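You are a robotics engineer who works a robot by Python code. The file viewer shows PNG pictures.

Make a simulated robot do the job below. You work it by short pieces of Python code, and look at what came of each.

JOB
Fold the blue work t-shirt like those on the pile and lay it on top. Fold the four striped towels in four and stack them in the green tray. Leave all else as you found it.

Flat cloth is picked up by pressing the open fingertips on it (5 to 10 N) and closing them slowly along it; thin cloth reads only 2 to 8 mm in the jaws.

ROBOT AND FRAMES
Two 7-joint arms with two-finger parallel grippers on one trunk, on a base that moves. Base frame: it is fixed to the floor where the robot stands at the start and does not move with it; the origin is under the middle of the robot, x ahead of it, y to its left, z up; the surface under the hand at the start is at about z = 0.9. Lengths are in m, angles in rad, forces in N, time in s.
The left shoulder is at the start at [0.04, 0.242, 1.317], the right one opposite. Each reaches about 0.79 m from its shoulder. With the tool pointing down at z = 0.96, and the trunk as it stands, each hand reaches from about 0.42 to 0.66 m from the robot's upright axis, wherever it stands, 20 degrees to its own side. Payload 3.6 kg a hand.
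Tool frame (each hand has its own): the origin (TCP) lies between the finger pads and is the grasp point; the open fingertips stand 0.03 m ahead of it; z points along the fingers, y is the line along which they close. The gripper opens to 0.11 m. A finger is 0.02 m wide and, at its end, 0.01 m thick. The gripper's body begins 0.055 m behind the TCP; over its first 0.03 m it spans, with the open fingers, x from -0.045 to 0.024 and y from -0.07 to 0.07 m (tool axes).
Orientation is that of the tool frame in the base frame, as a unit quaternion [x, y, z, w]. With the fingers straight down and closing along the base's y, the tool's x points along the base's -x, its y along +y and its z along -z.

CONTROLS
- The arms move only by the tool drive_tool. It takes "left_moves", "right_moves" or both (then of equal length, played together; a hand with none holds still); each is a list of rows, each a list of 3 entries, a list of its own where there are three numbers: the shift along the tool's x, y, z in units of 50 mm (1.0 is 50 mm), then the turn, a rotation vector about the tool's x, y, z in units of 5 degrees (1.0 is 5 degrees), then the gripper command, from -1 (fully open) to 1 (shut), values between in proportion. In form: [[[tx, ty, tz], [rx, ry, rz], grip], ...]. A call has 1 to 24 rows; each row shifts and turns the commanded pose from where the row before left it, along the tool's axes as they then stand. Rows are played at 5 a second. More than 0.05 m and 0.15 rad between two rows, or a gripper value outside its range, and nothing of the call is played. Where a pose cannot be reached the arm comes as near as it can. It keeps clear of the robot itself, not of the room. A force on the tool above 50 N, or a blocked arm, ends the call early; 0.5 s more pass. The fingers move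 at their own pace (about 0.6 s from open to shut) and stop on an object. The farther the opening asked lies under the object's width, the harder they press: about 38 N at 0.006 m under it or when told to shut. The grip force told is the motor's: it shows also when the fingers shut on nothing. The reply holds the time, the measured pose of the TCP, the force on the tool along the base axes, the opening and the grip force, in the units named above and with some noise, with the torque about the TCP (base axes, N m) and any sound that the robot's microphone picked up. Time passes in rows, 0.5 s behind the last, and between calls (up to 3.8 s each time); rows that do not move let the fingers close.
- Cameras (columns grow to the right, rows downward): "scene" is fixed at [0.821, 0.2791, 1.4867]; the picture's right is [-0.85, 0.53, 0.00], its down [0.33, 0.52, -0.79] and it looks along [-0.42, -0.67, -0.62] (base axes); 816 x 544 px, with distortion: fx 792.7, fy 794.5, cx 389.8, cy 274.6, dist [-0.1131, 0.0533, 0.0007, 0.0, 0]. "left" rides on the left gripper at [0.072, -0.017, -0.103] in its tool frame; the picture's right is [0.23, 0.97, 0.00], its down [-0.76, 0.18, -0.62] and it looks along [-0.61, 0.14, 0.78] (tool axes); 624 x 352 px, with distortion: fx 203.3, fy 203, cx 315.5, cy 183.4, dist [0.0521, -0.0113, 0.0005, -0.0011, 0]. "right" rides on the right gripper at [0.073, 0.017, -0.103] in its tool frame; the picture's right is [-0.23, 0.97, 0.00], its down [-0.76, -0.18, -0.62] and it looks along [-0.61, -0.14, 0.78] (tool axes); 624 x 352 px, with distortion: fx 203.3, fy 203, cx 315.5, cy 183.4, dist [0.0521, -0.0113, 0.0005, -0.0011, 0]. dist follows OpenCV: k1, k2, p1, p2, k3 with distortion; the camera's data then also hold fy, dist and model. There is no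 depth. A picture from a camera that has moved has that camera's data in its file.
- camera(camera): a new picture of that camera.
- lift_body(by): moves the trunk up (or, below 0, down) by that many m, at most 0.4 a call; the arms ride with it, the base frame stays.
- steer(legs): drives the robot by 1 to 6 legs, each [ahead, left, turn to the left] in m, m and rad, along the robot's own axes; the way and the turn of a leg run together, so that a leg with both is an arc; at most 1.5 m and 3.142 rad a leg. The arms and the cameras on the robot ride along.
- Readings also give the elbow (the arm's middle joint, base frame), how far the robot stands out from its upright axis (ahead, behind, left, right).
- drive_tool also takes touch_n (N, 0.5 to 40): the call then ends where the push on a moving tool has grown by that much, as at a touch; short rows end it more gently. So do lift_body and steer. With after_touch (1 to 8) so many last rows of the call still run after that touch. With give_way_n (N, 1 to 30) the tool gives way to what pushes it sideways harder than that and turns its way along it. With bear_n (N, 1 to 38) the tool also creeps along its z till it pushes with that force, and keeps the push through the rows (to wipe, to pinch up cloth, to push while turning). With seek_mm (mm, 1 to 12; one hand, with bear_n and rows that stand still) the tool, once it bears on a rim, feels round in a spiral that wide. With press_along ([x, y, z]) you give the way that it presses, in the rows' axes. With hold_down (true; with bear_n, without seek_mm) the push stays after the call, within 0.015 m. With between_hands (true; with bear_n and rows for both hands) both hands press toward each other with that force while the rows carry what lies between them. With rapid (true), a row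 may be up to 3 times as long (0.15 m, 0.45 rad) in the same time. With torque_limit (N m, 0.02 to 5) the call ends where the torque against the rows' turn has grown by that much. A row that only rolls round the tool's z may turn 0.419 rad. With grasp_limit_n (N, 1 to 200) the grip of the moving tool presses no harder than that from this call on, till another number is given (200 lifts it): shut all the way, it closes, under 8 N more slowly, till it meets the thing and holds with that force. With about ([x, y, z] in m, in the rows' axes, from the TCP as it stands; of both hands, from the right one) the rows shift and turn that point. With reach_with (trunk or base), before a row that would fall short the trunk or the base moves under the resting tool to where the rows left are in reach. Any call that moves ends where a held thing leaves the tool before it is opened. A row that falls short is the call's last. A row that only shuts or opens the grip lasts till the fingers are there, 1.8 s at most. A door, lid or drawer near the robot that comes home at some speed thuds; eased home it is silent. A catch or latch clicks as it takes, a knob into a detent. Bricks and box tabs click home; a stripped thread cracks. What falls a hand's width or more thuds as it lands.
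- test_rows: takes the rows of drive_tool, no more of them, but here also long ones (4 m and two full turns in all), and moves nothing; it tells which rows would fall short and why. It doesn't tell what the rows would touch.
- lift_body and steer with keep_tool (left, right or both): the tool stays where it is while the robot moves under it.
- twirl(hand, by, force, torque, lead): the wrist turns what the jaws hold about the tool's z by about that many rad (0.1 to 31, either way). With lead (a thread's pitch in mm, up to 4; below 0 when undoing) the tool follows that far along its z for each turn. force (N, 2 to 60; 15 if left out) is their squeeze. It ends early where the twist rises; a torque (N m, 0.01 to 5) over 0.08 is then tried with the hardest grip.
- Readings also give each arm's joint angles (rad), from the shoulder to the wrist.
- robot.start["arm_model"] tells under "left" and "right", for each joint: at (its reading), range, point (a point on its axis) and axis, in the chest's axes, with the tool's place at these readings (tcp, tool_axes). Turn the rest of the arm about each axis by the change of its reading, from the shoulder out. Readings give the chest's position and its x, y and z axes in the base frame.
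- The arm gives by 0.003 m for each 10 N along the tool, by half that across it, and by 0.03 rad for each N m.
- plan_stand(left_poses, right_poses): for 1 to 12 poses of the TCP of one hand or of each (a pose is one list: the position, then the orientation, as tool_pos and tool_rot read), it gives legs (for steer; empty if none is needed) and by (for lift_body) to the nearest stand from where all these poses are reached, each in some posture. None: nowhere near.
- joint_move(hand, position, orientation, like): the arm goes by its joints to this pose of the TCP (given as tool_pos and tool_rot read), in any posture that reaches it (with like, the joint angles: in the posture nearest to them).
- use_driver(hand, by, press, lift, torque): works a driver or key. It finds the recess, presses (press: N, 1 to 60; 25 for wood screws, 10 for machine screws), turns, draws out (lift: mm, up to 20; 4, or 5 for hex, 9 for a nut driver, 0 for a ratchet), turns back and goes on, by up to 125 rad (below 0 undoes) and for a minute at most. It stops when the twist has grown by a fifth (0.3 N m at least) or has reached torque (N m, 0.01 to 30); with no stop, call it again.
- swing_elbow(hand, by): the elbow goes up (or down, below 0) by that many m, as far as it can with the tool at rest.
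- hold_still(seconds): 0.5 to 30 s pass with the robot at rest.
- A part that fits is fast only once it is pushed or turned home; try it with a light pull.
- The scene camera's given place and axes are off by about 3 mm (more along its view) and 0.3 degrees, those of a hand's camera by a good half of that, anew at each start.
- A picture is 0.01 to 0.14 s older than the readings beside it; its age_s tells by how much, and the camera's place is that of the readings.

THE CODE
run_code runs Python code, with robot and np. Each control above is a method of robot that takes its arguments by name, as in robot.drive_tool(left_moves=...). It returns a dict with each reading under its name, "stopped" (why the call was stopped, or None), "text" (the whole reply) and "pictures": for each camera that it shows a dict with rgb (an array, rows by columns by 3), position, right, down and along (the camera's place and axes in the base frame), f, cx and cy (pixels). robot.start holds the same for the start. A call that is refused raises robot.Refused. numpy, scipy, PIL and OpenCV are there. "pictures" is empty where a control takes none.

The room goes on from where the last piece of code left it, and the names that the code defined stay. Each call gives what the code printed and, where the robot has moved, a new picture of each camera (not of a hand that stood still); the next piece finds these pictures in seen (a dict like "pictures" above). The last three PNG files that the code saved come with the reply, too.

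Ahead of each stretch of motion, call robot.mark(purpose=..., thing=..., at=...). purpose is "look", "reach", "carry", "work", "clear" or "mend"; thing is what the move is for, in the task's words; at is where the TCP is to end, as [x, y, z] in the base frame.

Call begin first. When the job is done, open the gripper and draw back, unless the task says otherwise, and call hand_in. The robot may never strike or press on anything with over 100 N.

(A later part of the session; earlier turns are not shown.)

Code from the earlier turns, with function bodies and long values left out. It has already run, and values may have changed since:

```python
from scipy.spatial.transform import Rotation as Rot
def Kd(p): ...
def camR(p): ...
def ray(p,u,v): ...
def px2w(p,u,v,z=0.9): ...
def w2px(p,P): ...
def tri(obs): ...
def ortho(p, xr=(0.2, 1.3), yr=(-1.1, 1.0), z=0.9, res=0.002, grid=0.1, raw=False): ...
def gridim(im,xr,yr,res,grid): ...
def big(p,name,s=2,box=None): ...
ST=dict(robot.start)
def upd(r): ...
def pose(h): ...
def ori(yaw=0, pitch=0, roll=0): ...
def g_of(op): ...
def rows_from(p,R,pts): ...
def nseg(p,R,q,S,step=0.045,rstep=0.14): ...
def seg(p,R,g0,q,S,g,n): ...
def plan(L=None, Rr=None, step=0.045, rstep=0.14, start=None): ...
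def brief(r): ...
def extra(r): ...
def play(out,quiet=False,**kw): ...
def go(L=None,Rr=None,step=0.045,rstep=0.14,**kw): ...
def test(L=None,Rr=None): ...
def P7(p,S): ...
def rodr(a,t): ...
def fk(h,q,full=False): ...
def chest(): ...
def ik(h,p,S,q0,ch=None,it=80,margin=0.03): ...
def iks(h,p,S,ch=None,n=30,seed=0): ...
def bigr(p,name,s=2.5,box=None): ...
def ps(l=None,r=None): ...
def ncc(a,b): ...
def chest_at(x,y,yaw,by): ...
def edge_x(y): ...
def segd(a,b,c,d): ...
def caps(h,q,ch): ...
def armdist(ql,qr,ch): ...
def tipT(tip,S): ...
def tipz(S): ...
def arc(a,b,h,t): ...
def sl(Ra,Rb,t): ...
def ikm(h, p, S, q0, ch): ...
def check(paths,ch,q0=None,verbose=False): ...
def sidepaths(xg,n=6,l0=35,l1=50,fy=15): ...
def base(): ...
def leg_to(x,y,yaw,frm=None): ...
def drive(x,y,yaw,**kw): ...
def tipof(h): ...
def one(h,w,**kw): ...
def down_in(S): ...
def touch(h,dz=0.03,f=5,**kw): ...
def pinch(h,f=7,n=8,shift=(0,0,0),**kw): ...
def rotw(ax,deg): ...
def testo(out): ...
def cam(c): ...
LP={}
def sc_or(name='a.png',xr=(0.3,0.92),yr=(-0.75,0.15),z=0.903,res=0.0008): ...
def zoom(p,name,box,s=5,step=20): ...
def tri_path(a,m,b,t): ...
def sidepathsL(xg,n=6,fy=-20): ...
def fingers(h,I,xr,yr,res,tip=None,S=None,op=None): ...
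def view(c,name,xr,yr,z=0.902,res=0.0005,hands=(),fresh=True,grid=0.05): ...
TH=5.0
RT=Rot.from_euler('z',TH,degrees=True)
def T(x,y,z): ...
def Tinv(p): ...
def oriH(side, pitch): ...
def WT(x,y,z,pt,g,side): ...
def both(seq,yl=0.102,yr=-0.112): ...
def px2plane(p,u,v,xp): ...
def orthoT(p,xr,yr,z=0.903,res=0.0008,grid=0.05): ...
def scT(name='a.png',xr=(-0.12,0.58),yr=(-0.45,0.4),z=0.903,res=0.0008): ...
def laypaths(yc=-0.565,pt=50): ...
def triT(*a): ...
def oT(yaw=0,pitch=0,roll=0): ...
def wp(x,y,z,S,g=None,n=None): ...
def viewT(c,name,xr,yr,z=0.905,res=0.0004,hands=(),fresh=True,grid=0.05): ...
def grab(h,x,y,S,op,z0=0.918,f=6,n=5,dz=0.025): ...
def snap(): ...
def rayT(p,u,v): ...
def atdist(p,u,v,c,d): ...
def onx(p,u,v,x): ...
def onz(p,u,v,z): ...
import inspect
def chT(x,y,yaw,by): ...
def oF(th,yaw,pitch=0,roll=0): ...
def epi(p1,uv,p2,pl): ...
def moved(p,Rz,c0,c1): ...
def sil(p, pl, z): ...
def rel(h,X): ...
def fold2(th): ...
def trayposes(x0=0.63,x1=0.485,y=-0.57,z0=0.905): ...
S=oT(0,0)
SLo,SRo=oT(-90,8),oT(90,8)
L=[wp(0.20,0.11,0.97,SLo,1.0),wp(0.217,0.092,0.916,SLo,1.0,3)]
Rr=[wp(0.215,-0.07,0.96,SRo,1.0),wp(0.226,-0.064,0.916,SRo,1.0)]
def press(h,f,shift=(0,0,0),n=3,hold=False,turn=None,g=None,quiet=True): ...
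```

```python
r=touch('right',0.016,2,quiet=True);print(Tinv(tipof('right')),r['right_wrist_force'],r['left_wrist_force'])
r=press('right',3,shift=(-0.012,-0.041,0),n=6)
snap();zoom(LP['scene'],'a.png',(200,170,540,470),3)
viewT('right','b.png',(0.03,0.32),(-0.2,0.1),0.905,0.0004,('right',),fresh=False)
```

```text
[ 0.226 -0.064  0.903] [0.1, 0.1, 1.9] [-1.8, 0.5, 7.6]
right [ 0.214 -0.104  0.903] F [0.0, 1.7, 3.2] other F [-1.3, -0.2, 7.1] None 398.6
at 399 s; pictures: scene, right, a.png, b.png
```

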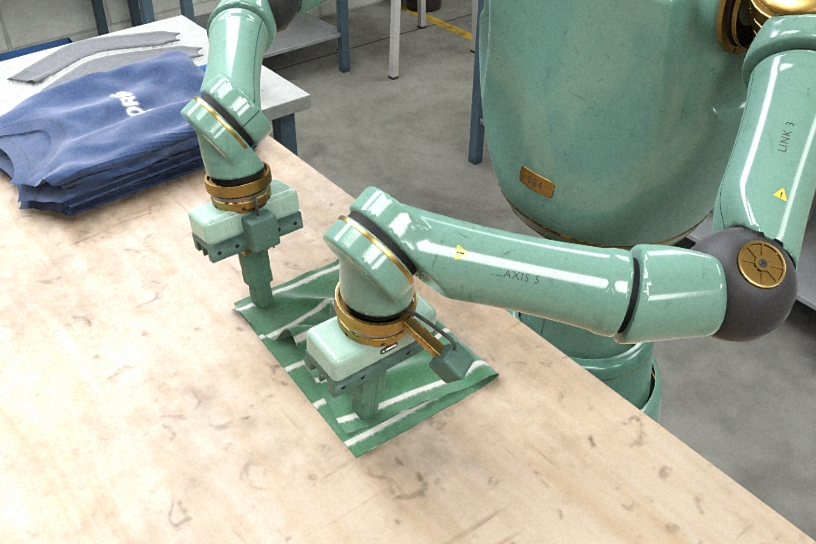

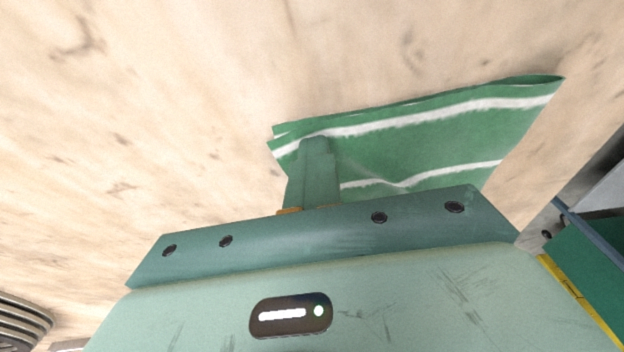

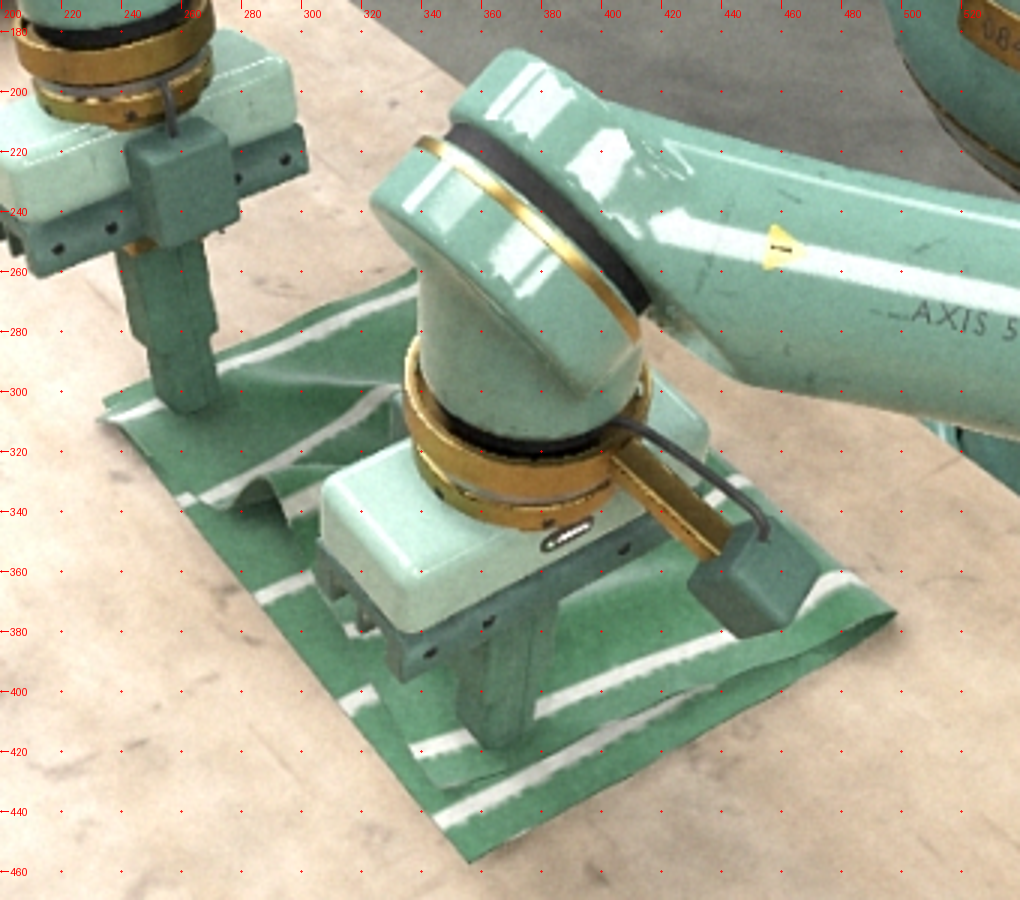

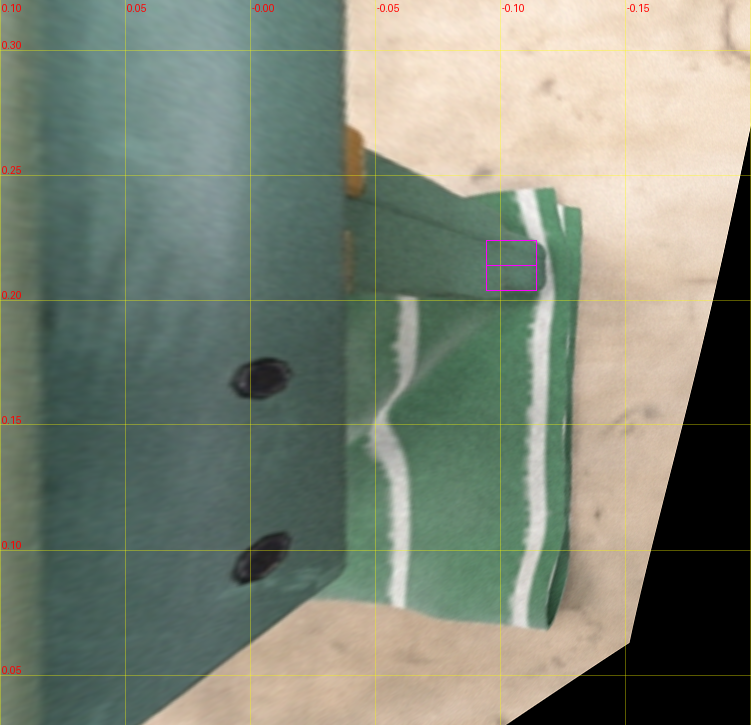

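```python
r=press('right',8,shift=(-0.002,-0.002,0),n=2,hold=True)
r=press('left',3,n=2)
r=press('left',3,shift=(0.007,0.034,0),n=5)
snap();zoom(LP['scene'],'a.png',(200,170,540,470),3)
viewT('left','b.png',(0.03,0.32),(-0.1,0.22),0.905,0.0004,('left',),fresh=False)
```

```text
right [ 0.212 -0.106  0.903] F [1.1, 2.6, 5.9] other F [-1.9, 0.2, 9.7] None 399.5
left [0.217 0.091 0.903] F [-0.1, -0.4, 2.3] other F [0.6, 2.3, 9.8] None 400.1
left [0.223 0.124 0.903] F [-0.2, -2.5, 3.3] other F [0.7, 2.4, 9.4] None 401.6
at 402 s; pictures: scene, left, a.png, b.png
```

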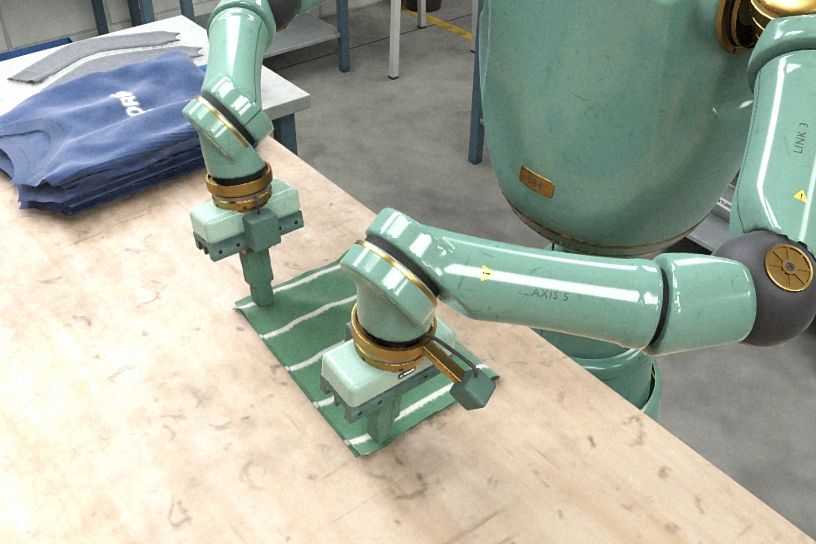

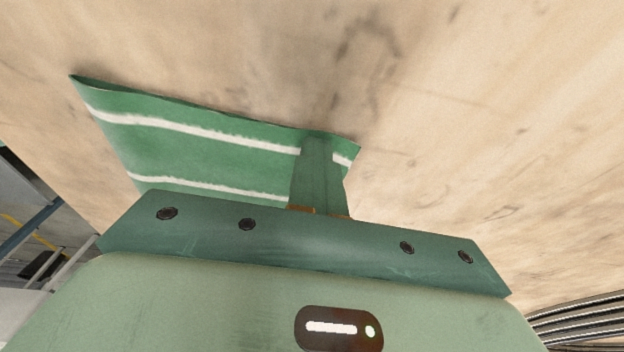

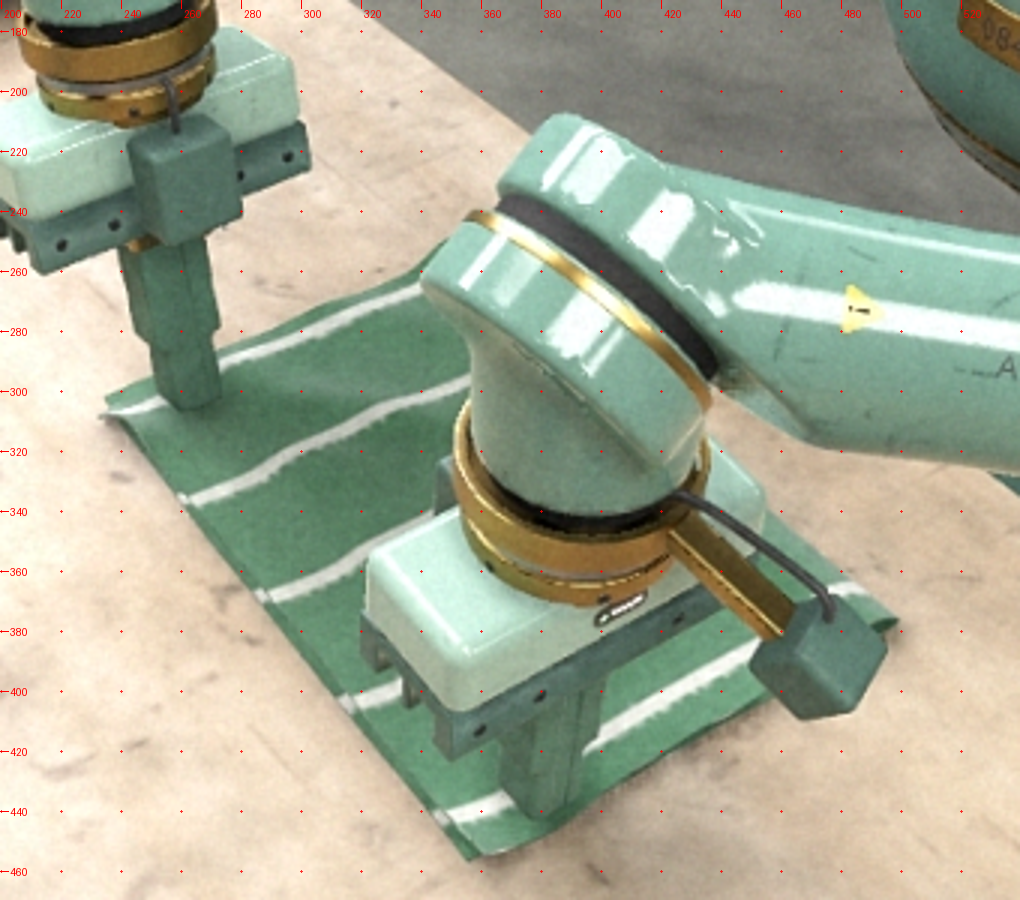

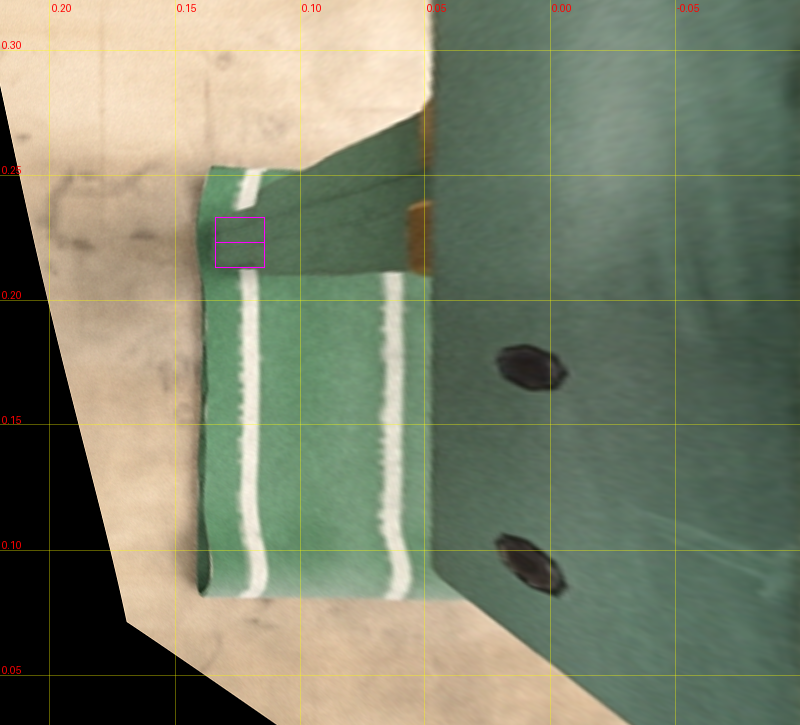

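```python
def hg(side,th,a=28): return oF(th,-90*side,a)
def second(yc,yh=0.064,a=28):
    W={}
    for h,s in(('left',1),('right',-1)):
        y=yc+s*yh
        W[h]=[wp(-0.05,y+s*0.022,0.899,hg(s,86,a),g_of(0.045)),wp(-0.009,y,0.899,hg(s,86,a)),wp(-0.04,y,0.955,hg(s,45,a),1.0),wp(-0.075,y,1.005,hg(s,15,a)),wp(-0.02,y,1.02,hg(s,0,a)),wp(0.04,y,0.985,hg(s,-10,a)),wp(0.082,y,0.918,hg(s,-22,a)),wp(0.125,y,0.918,hg(s,-12,a))]
    return W['left'],W['right']
QN={'left':np.array(ST['left_joint angles']),'right':np.array(ST['right_joint angles'])}
for bxx in(-0.44,-0.47,-0.50):
  for by in(-0.085,-0.02):
    for a in(28,):
        L,Rr=second(-0.03,a=a)
        st={'left':(*wp(-0.03,0.12,1.02,oT(-90,15))[:2],1.0),'right':(*wp(-0.05,-0.03,0.97,oT(90,0))[:2],1.0)}
        ch=chT(bxx,-0.05,0,by)
        q0={h:ikm(h,st[h][0],st[h][1],QN[h],ch)[0] for h in st}
        print(bxx,by,a,check(plan(L,Rr,start=st),ch,q0))
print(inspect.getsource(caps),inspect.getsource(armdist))
```

```text
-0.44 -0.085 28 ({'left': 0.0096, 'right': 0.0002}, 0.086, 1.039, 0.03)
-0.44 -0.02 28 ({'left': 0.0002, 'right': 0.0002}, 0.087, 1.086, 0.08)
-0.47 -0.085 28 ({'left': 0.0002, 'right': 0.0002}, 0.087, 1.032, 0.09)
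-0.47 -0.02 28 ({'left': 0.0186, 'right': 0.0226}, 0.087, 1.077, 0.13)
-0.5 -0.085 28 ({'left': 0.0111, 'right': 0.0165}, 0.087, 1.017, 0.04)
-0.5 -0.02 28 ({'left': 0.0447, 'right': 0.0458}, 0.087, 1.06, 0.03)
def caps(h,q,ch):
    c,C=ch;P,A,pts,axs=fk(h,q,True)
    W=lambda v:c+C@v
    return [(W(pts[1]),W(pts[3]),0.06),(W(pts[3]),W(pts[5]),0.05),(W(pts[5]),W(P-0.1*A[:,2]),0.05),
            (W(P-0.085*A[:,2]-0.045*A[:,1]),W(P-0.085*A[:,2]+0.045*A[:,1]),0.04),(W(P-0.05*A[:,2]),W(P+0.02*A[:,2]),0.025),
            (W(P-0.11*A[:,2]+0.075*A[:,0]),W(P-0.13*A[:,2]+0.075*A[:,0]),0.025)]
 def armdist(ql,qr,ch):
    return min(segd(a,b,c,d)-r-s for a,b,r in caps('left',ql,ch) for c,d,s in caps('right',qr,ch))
at 402 s; pictures: none, as the robot has not moved
```

```python
pl=Tinv(tipof('left'));pr=Tinv(tipof('right'))
L=[wp(pl[0],pl[1],0.93,SLo,None,2),wp(0.14,0.21,1.02,oT(-90,18),g_of(0.045)),wp(0.12,0.22,1.03,oT(-90,20))]
Rr=[wp(pr[0],pr[1],0.93,SRo),wp(0.165,-0.01,0.945,oT(15,0),g_of(0.095)),wp(0.158,0.004,0.914,oT(0,0),g_of(0.095),2)]
test(L,Rr)
robot.mark(purpose='reach',thing='green towel',at=[float(v) for v in Rr[-1][0]])
r=go(L,Rr,rstep=0.148,quiet=True)
r=touch('right',0.016,2.5,quiet=True);print(Tinv(tipof('right')),r['right_wrist_force'])
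robot.mark(purpose='work',thing='green towel',at=[float(v) for v in T(0.105,-0.04,0.933)])
p,S=pose('right');z=Tinv(tipof('right'))[2]
r=one('right',[(tipT(T(0.155,-0.02,z),oT(60,0)),oT(60,0),None,8),(tipT(T(0.107,-0.04,z),oT(90,0)),oT(90,0),None,5)],bear_n=4,press_along=[0,0,1])
snap();zoom(LP['scene'],'a.png',(200,130,540,430),3)
scT('b.png',(-0.1,0.32),(-0.24,0.2),0.905,0.00045)
```

```text
every row is in reach
[0.158 0.003 0.901] [-0.7, 0.1, 1.6]
  | right joints allow a turn about the tool's z of: [3.142, -3.491]
t=409.0 stopped=None
 left p=[ 0.453 -0.065  1.057] F=[-0.1  0.1 -0.4] open=0.0449 gf=0.1
 right p=[ 0.462 -0.335  0.932] F=[0.8 1.1 4.2] open=0.0953 gf=0.3
at 410 s; pictures: scene, right, left, a.png, b.png
```

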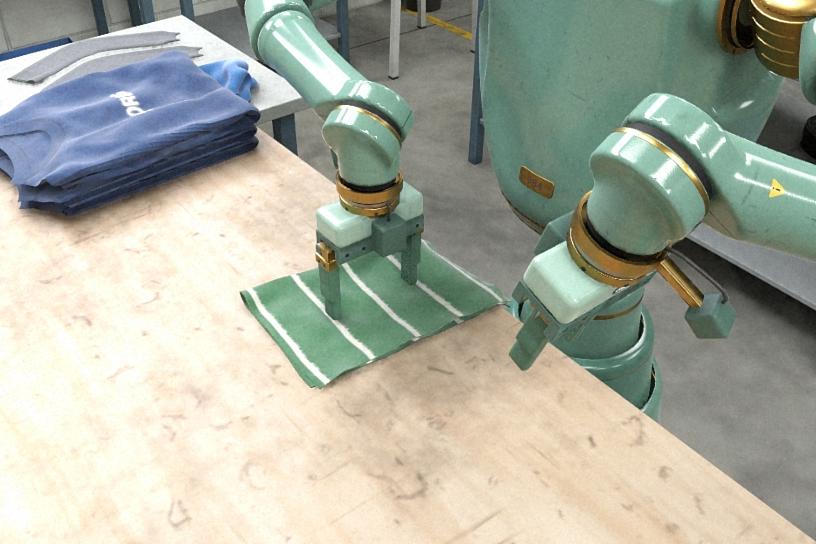

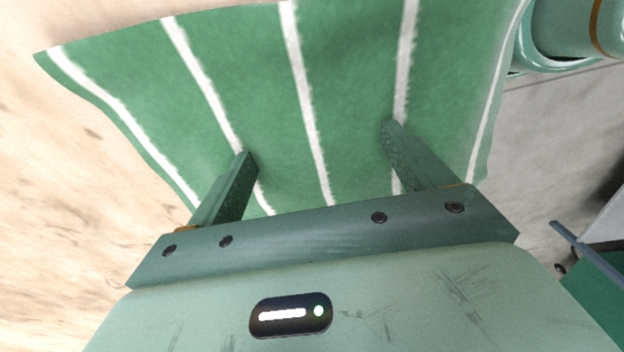

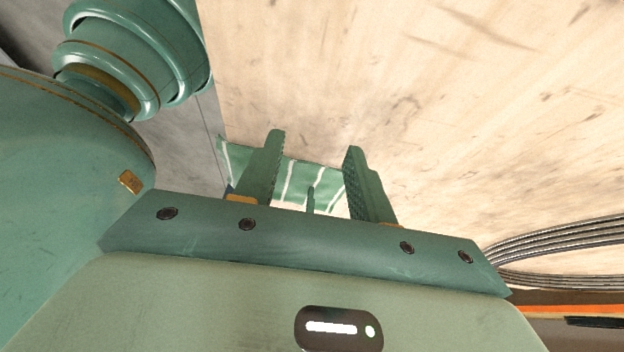

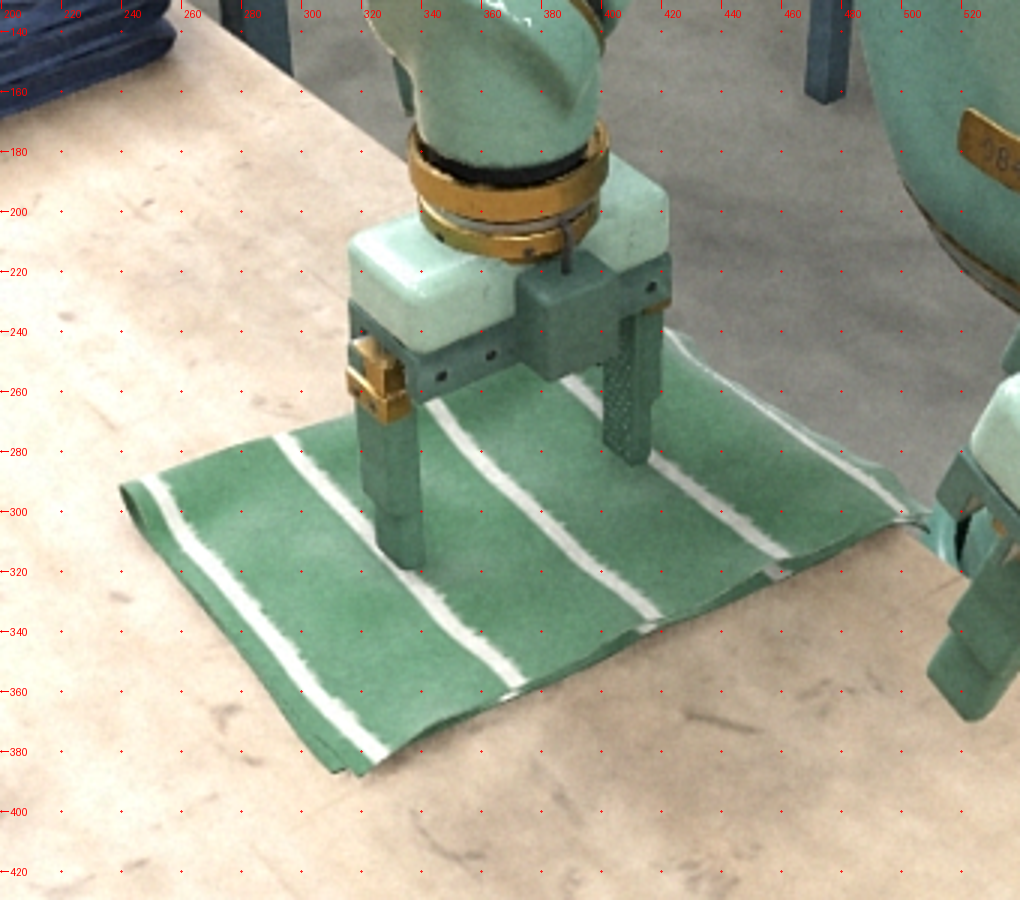

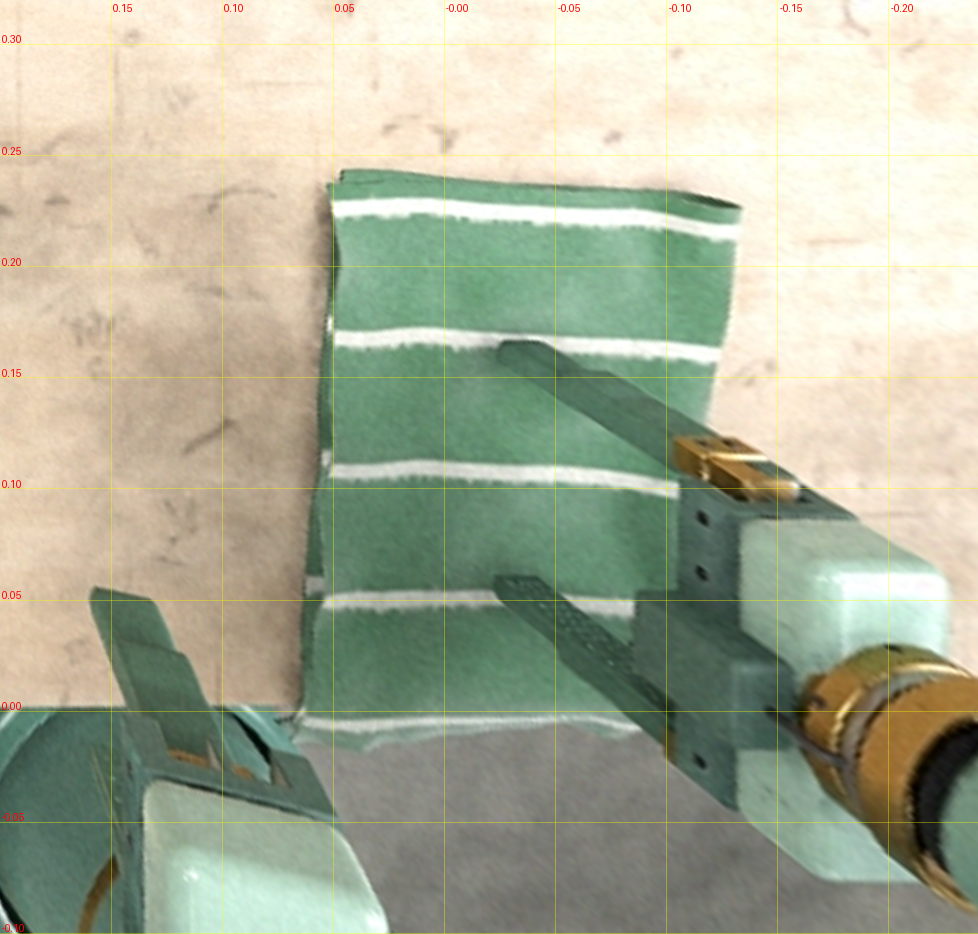

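```python
p,S=pose('right');t0=tipof('right')
r=one('right',[(p,Rot.from_euler('z',3,degrees=True)*S,None,1),(p+[0,0,0.05],None,None,2)],quiet=True)
robot.mark(purpose='reach',thing='green towel',at=[float(v) for v in T(-0.03,-0.035,0.9)])
b=T(-0.465,-0.045,0.9);drive(b[0],b[1],TH)
yc=-0.034
L,Rr=second(yc)
L0=[wp(-0.065,yc+0.095,0.905,hg(1,86),g_of(0.045))]
R0_=[wp(-0.065,yc-0.095,0.905,hg(-1,86),g_of(0.05))]
QN={'left':np.array(ST['left_joint angles']),'right':np.array(ST['right_joint angles'])}
out=plan(L0,R0_);print(check(out,chest(),QN));t=test(L0,R0_)
# clearance of the fingertips and hand bodies from the table on the way
def lowpts(p,S,op=0.05):
    P=[p+S.apply([a,sg*(op/2+0.01),0.03]) for a in(-0.01,0.01) for sg in(-1,1)]
    P+=[p+S.apply([a,b,c]) for a in(-0.045,0.024) for b in(-0.07,0.07) for c in(-0.055,-0.085)]
    P+=[p+S.apply([0.085,b,-0.10]) for b in(-0.035,0.035)]
    return np.array([Tinv(q) for q in P])
def clear(path,op=0.05):
    m=9
    for p,S,*_ in path:
        P=lowpts(p,S,op);m=min(m,np.maximum(P[:,2]-0.9,-P[:,0]).min())
    return round(float(m),4)
print(clear(out['left']),clear(out['right'],0.09),Tinv(tipof('left')),Tinv(tipof('right')))
```

```text
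t=412.4 stopped=None
 left p=[ 0.302 -0.069  1.057] F=[-0.2  0.2 -0.7] open=0.0449 gf=0.2
 right p=[ 0.312 -0.34   0.98 ] F=[-0.3  0.2  0.3] open=0.0953 gf=0.1
 base [-0.108 -0.388] 5.1
({'left': 0.0002, 'right': 0.0002}, 0.149, 1.032, 0.03)
every row is in reach
0.0489 0.0505 [-0.03   0.229  1.029] [-0.044 -0.031  0.95 ]
at 412 s; pictures: scene, right, left
```

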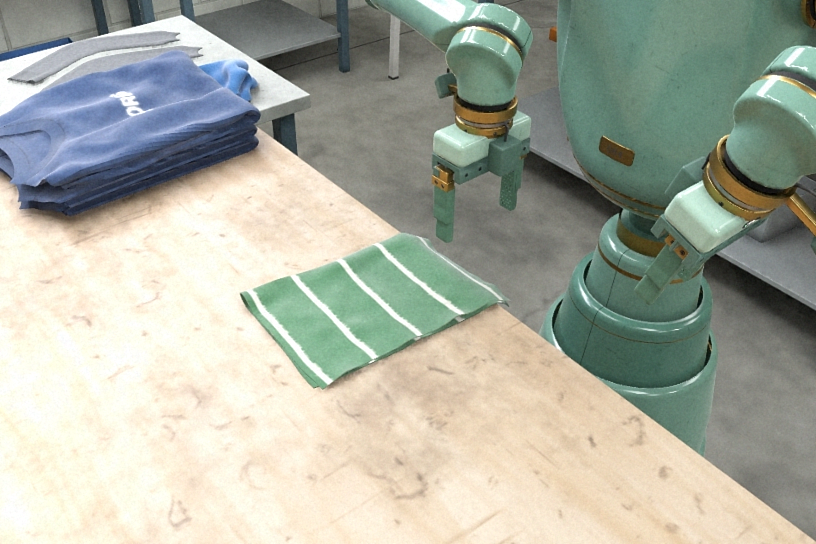

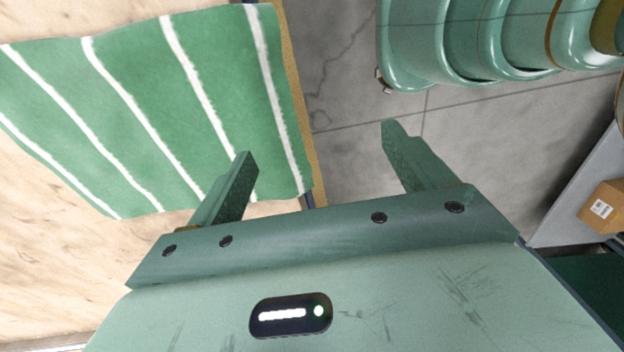

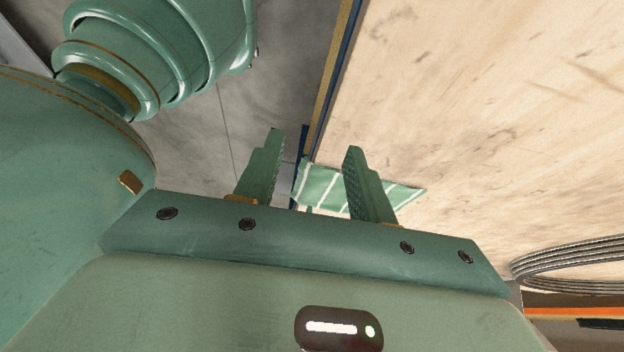

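```python
r=play(out)
snap()
zoom(LP['left'],'a.png',(200,40,440,230),5)
zoom(LP['right'],'b.png',(200,40,440,230),5)
zoom(LP['scene'],'c.png',(380,170,600,360),5)
```

```text
| left joints allow a turn about the tool's z of: [3.491, -5.76] | right joints allow a turn about the tool's z of: [5.76, -4.363]
t=415.8 stopped=None
 left p=[ 0.255 -0.239  0.907] F=[-0.8  0.4 -0.9] open=0.0449 gf=0.0
 right p=[ 0.274 -0.456  0.907] F=[ 0.5 -0.5 -0.3] open=0.0503 gf=0.1
at 416 s; pictures: scene, right, left, a.png, b.png, c.png
```

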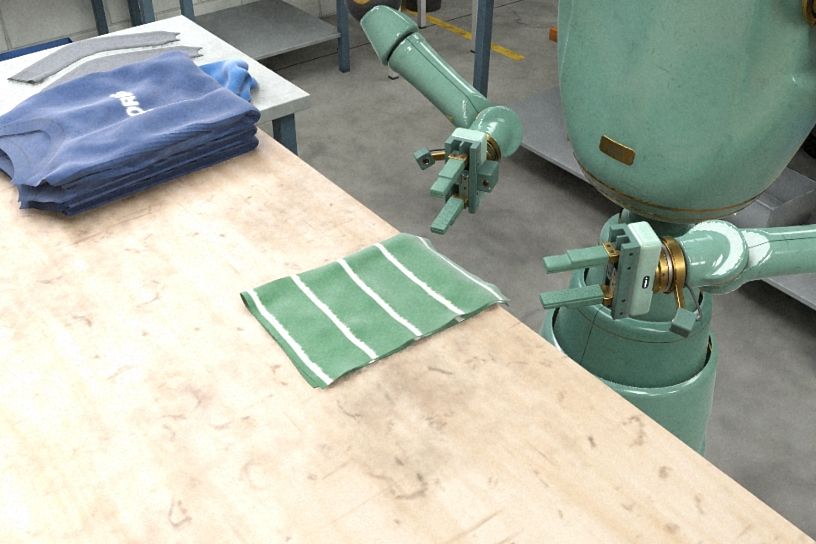

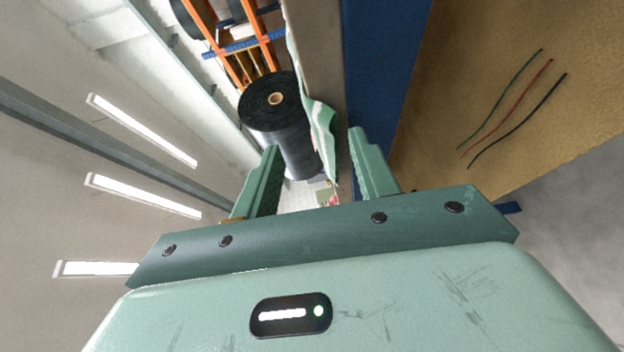

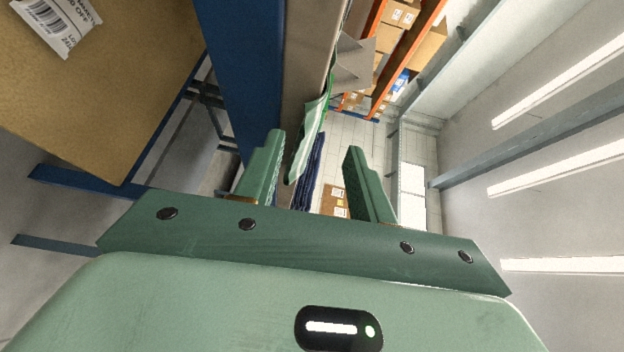

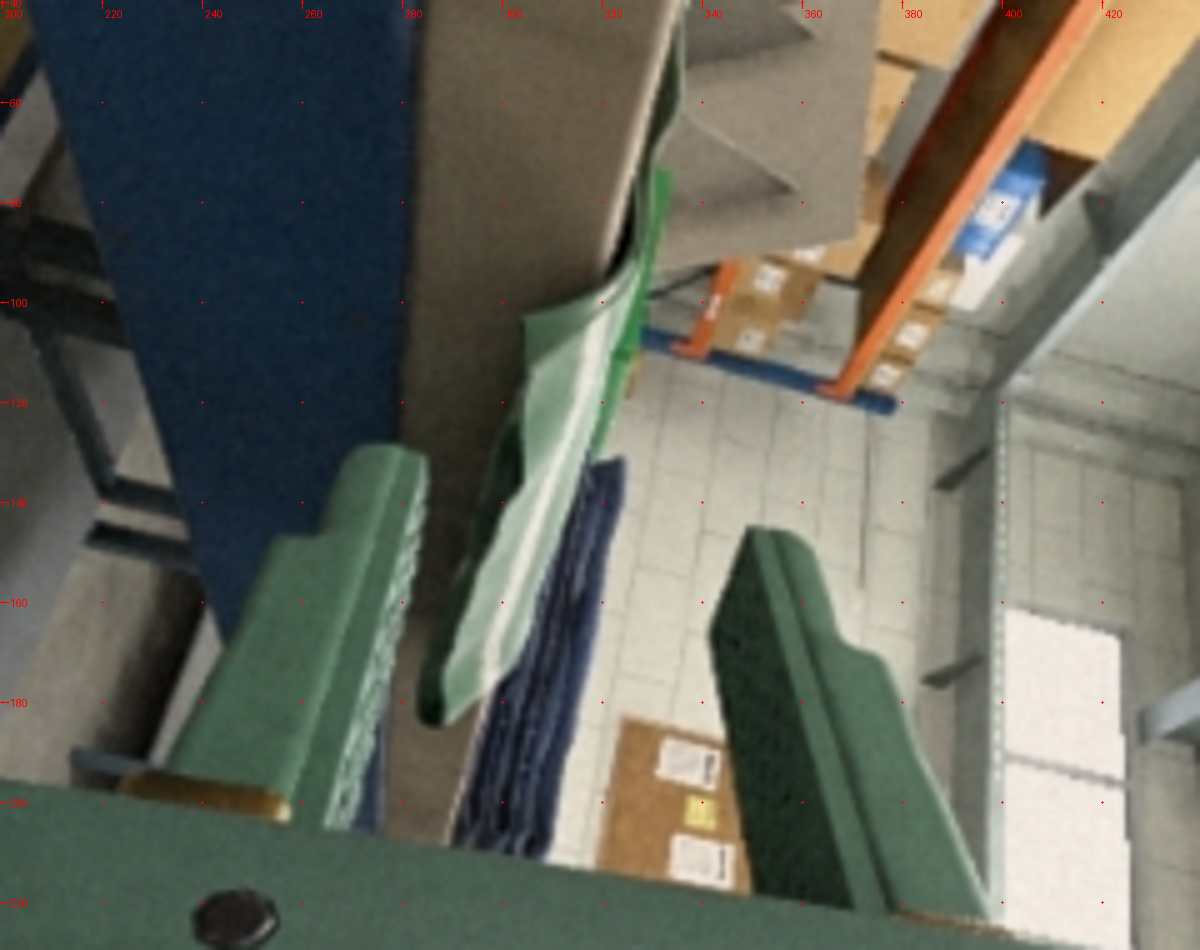

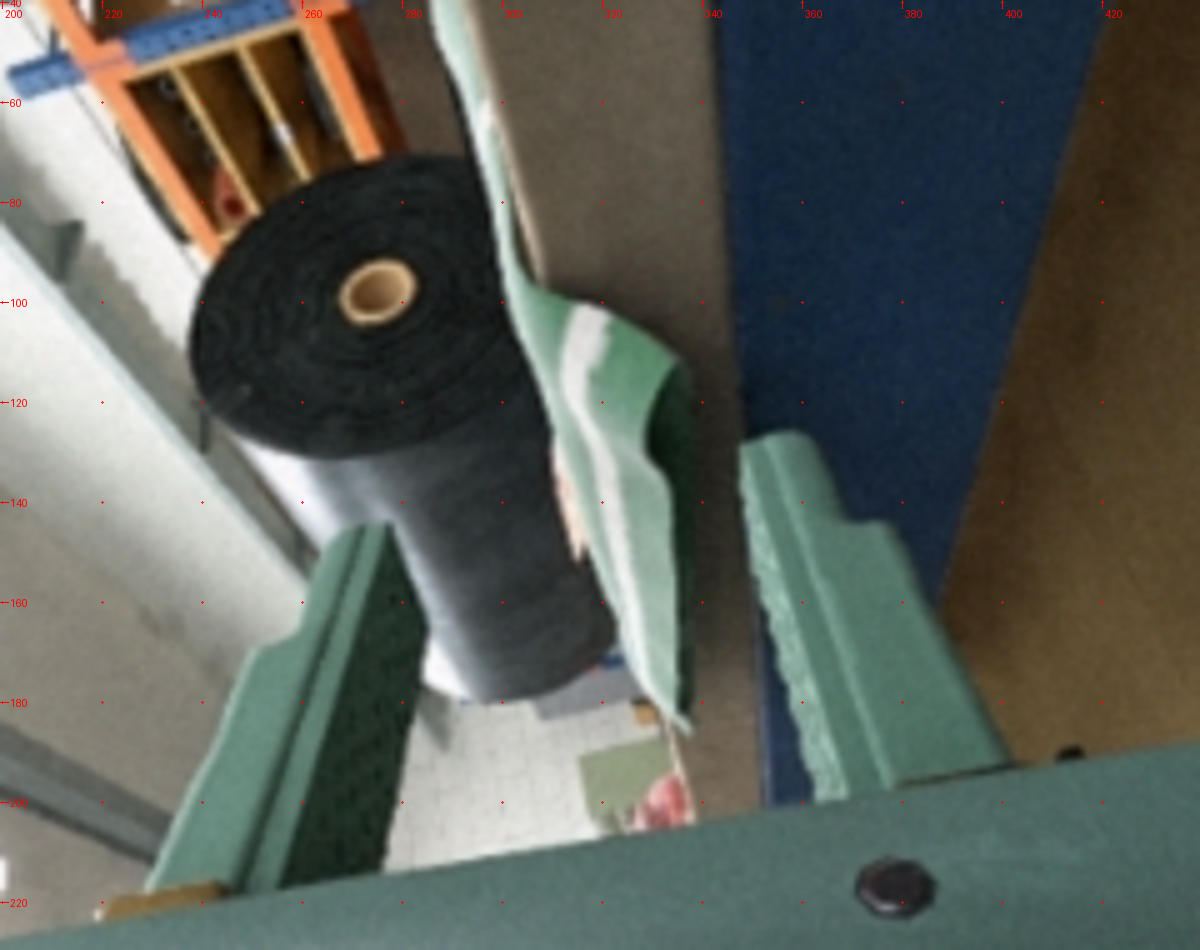

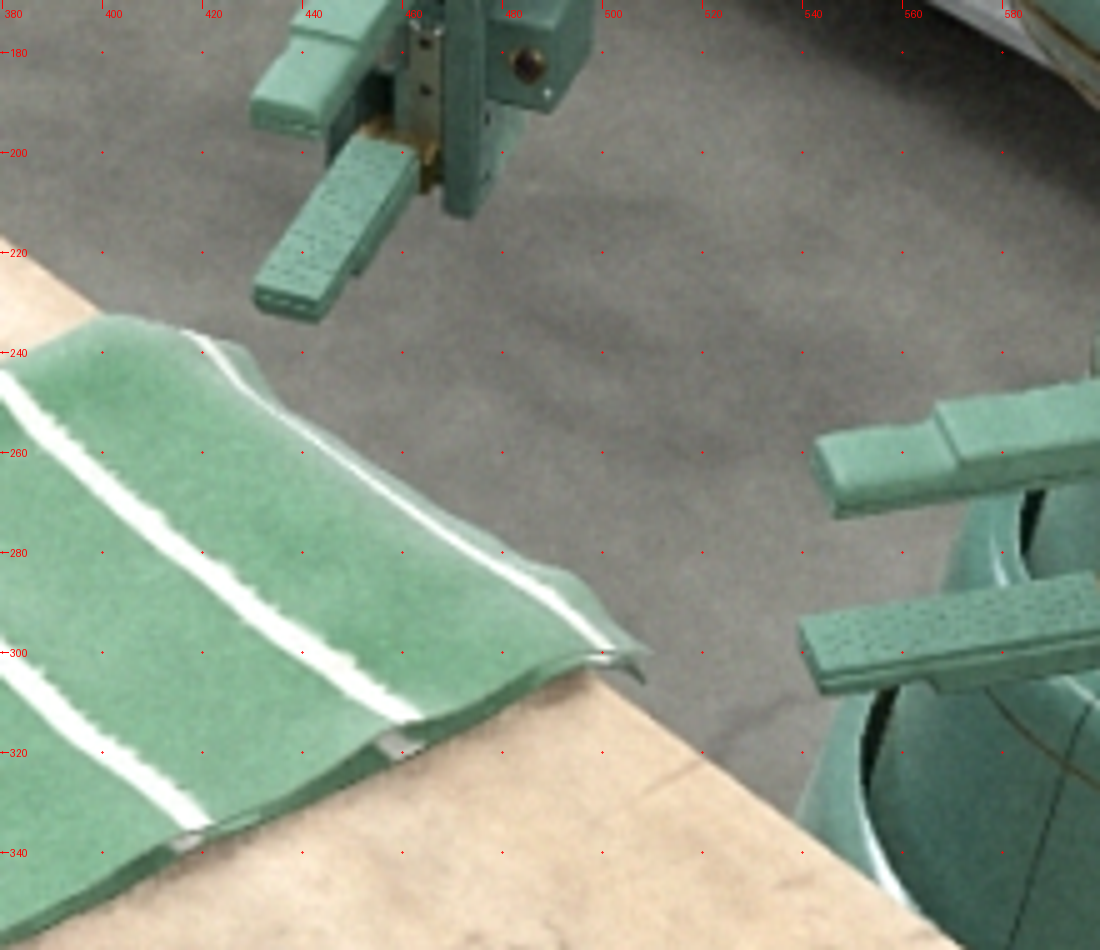

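```python
Lc,Rc,Sc=LP['left'],LP['right'],LP['scene']
print('left corner');triT((Lc,305,103),(Rc,337,185));triT((Lc,305,103),(Sc,509,303))
print('right corner');triT((Lc,286,183),(Rc,336,113))
print('table edge, top:',[onz(Lc,u,v,0.9).round(3) for u,v in((322,90),(330,62))])
print('on x=0:',[onx(Lc,u,v,0.0).round(3) for u,v in((321,93),(330,60),(281,120),(283,50))],[onx(Rc,u,v,0.0).round(3) for u,v in((308,95),(297,55),(346,100))])
print('cloth side at the edge',onx(Lc,322,97,0.0).round(3),onx(Rc,307,97,0.0).round(3))
scT('a.png',(-0.1,0.32),(-0.24,0.2),0.905,0.00045)
```

```text
left corner
[-0.021  0.056  0.893] [5.2 2.6]
[-0.023  0.059  0.889] [0.2 0.2]
right corner
[-0.024 -0.114  0.884] [1.1 2. ]
table edge, top: [array([-0.006,  0.061,  0.9  ]), array([-0.007,  0.087,  0.9  ])]
on x=0: [array([0.   , 0.052, 0.9  ]), array([0.   , 0.083, 0.9  ]), array([0.   , 0.001, 0.866]), array([0.   , 0.079, 0.864])] [array([ 0.   , -0.118,  0.902]), array([ 0.   , -0.156,  0.901]), array([ 0.   , -0.099,  0.868])]
cloth side at the edge [0.    0.048 0.902] [ 0.    -0.117  0.904]
at 416 s; pictures: a.png
```

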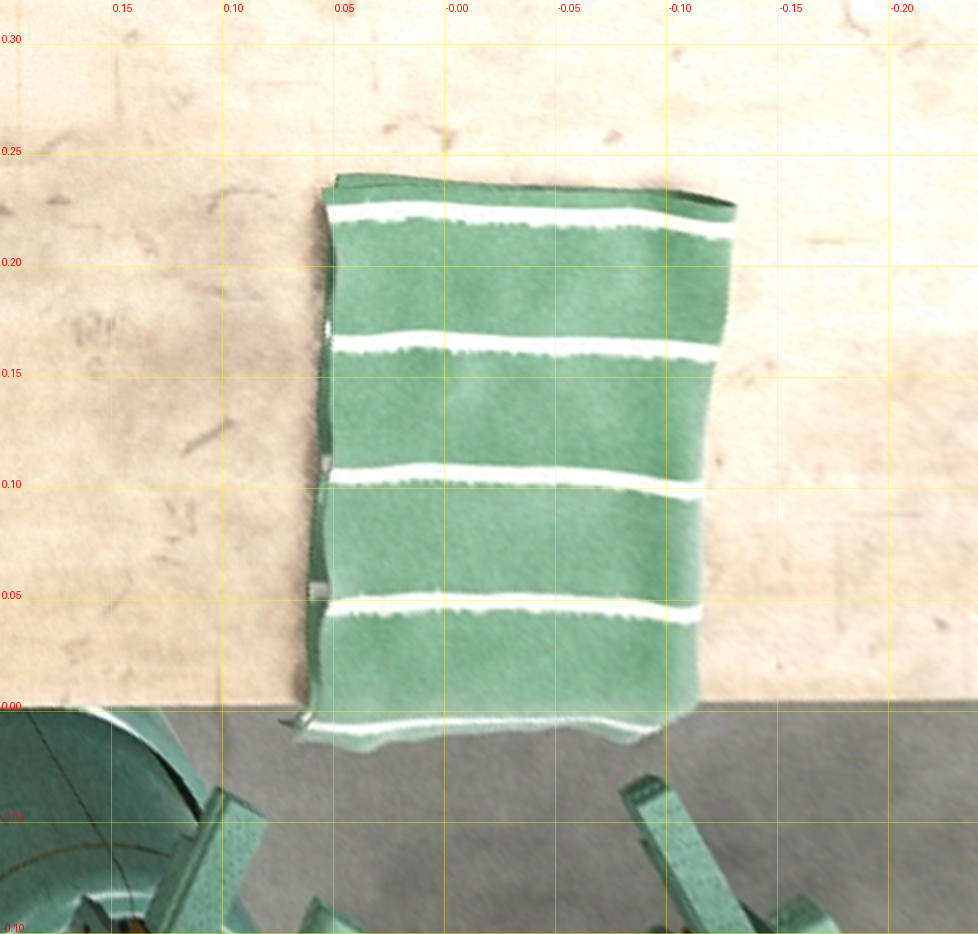

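```python
yl,yr=0.036,-0.098
L=[wp(-0.045,yl+0.02,0.894,hg(1,86),g_of(0.048),1),wp(-0.008,yl,0.893,hg(1,86),None,2),wp(-0.007,yl,0.902,hg(1,86),1.0,3),(None,None,1.0,1)]
Rr=[wp(-0.045,yr-0.02,0.893,hg(-1,86),g_of(0.05)),wp(-0.008,yr,0.892,hg(-1,86)),wp(-0.007,yr,0.902,hg(-1,86),1.0),(None,None,1.0)]
r=go(L,Rr)
snap()
zoom(LP['left'],'a.png',(220,60,420,220),5)
zoom(LP['right'],'b.png',(220,60,420,220),5)
zoom(LP['scene'],'c.png',(360,170,580,360),5)
```

```text
| left joints allow a turn about the tool's z of: [4.363, -4.887] | right joints allow a turn about the tool's z of: [5.585, -4.363]
t=418.1 stopped=None
 left p=[ 0.315 -0.258  0.905] F=[-2.7 -1.9  0.7] open=0.0027 gf=38.1
 right p=[ 0.328 -0.42   0.905] F=[-3.6 -1.4  3.1] open=0.0027 gf=38.1
at 418 s; pictures: scene, right, left, a.png, b.png, c.png
```

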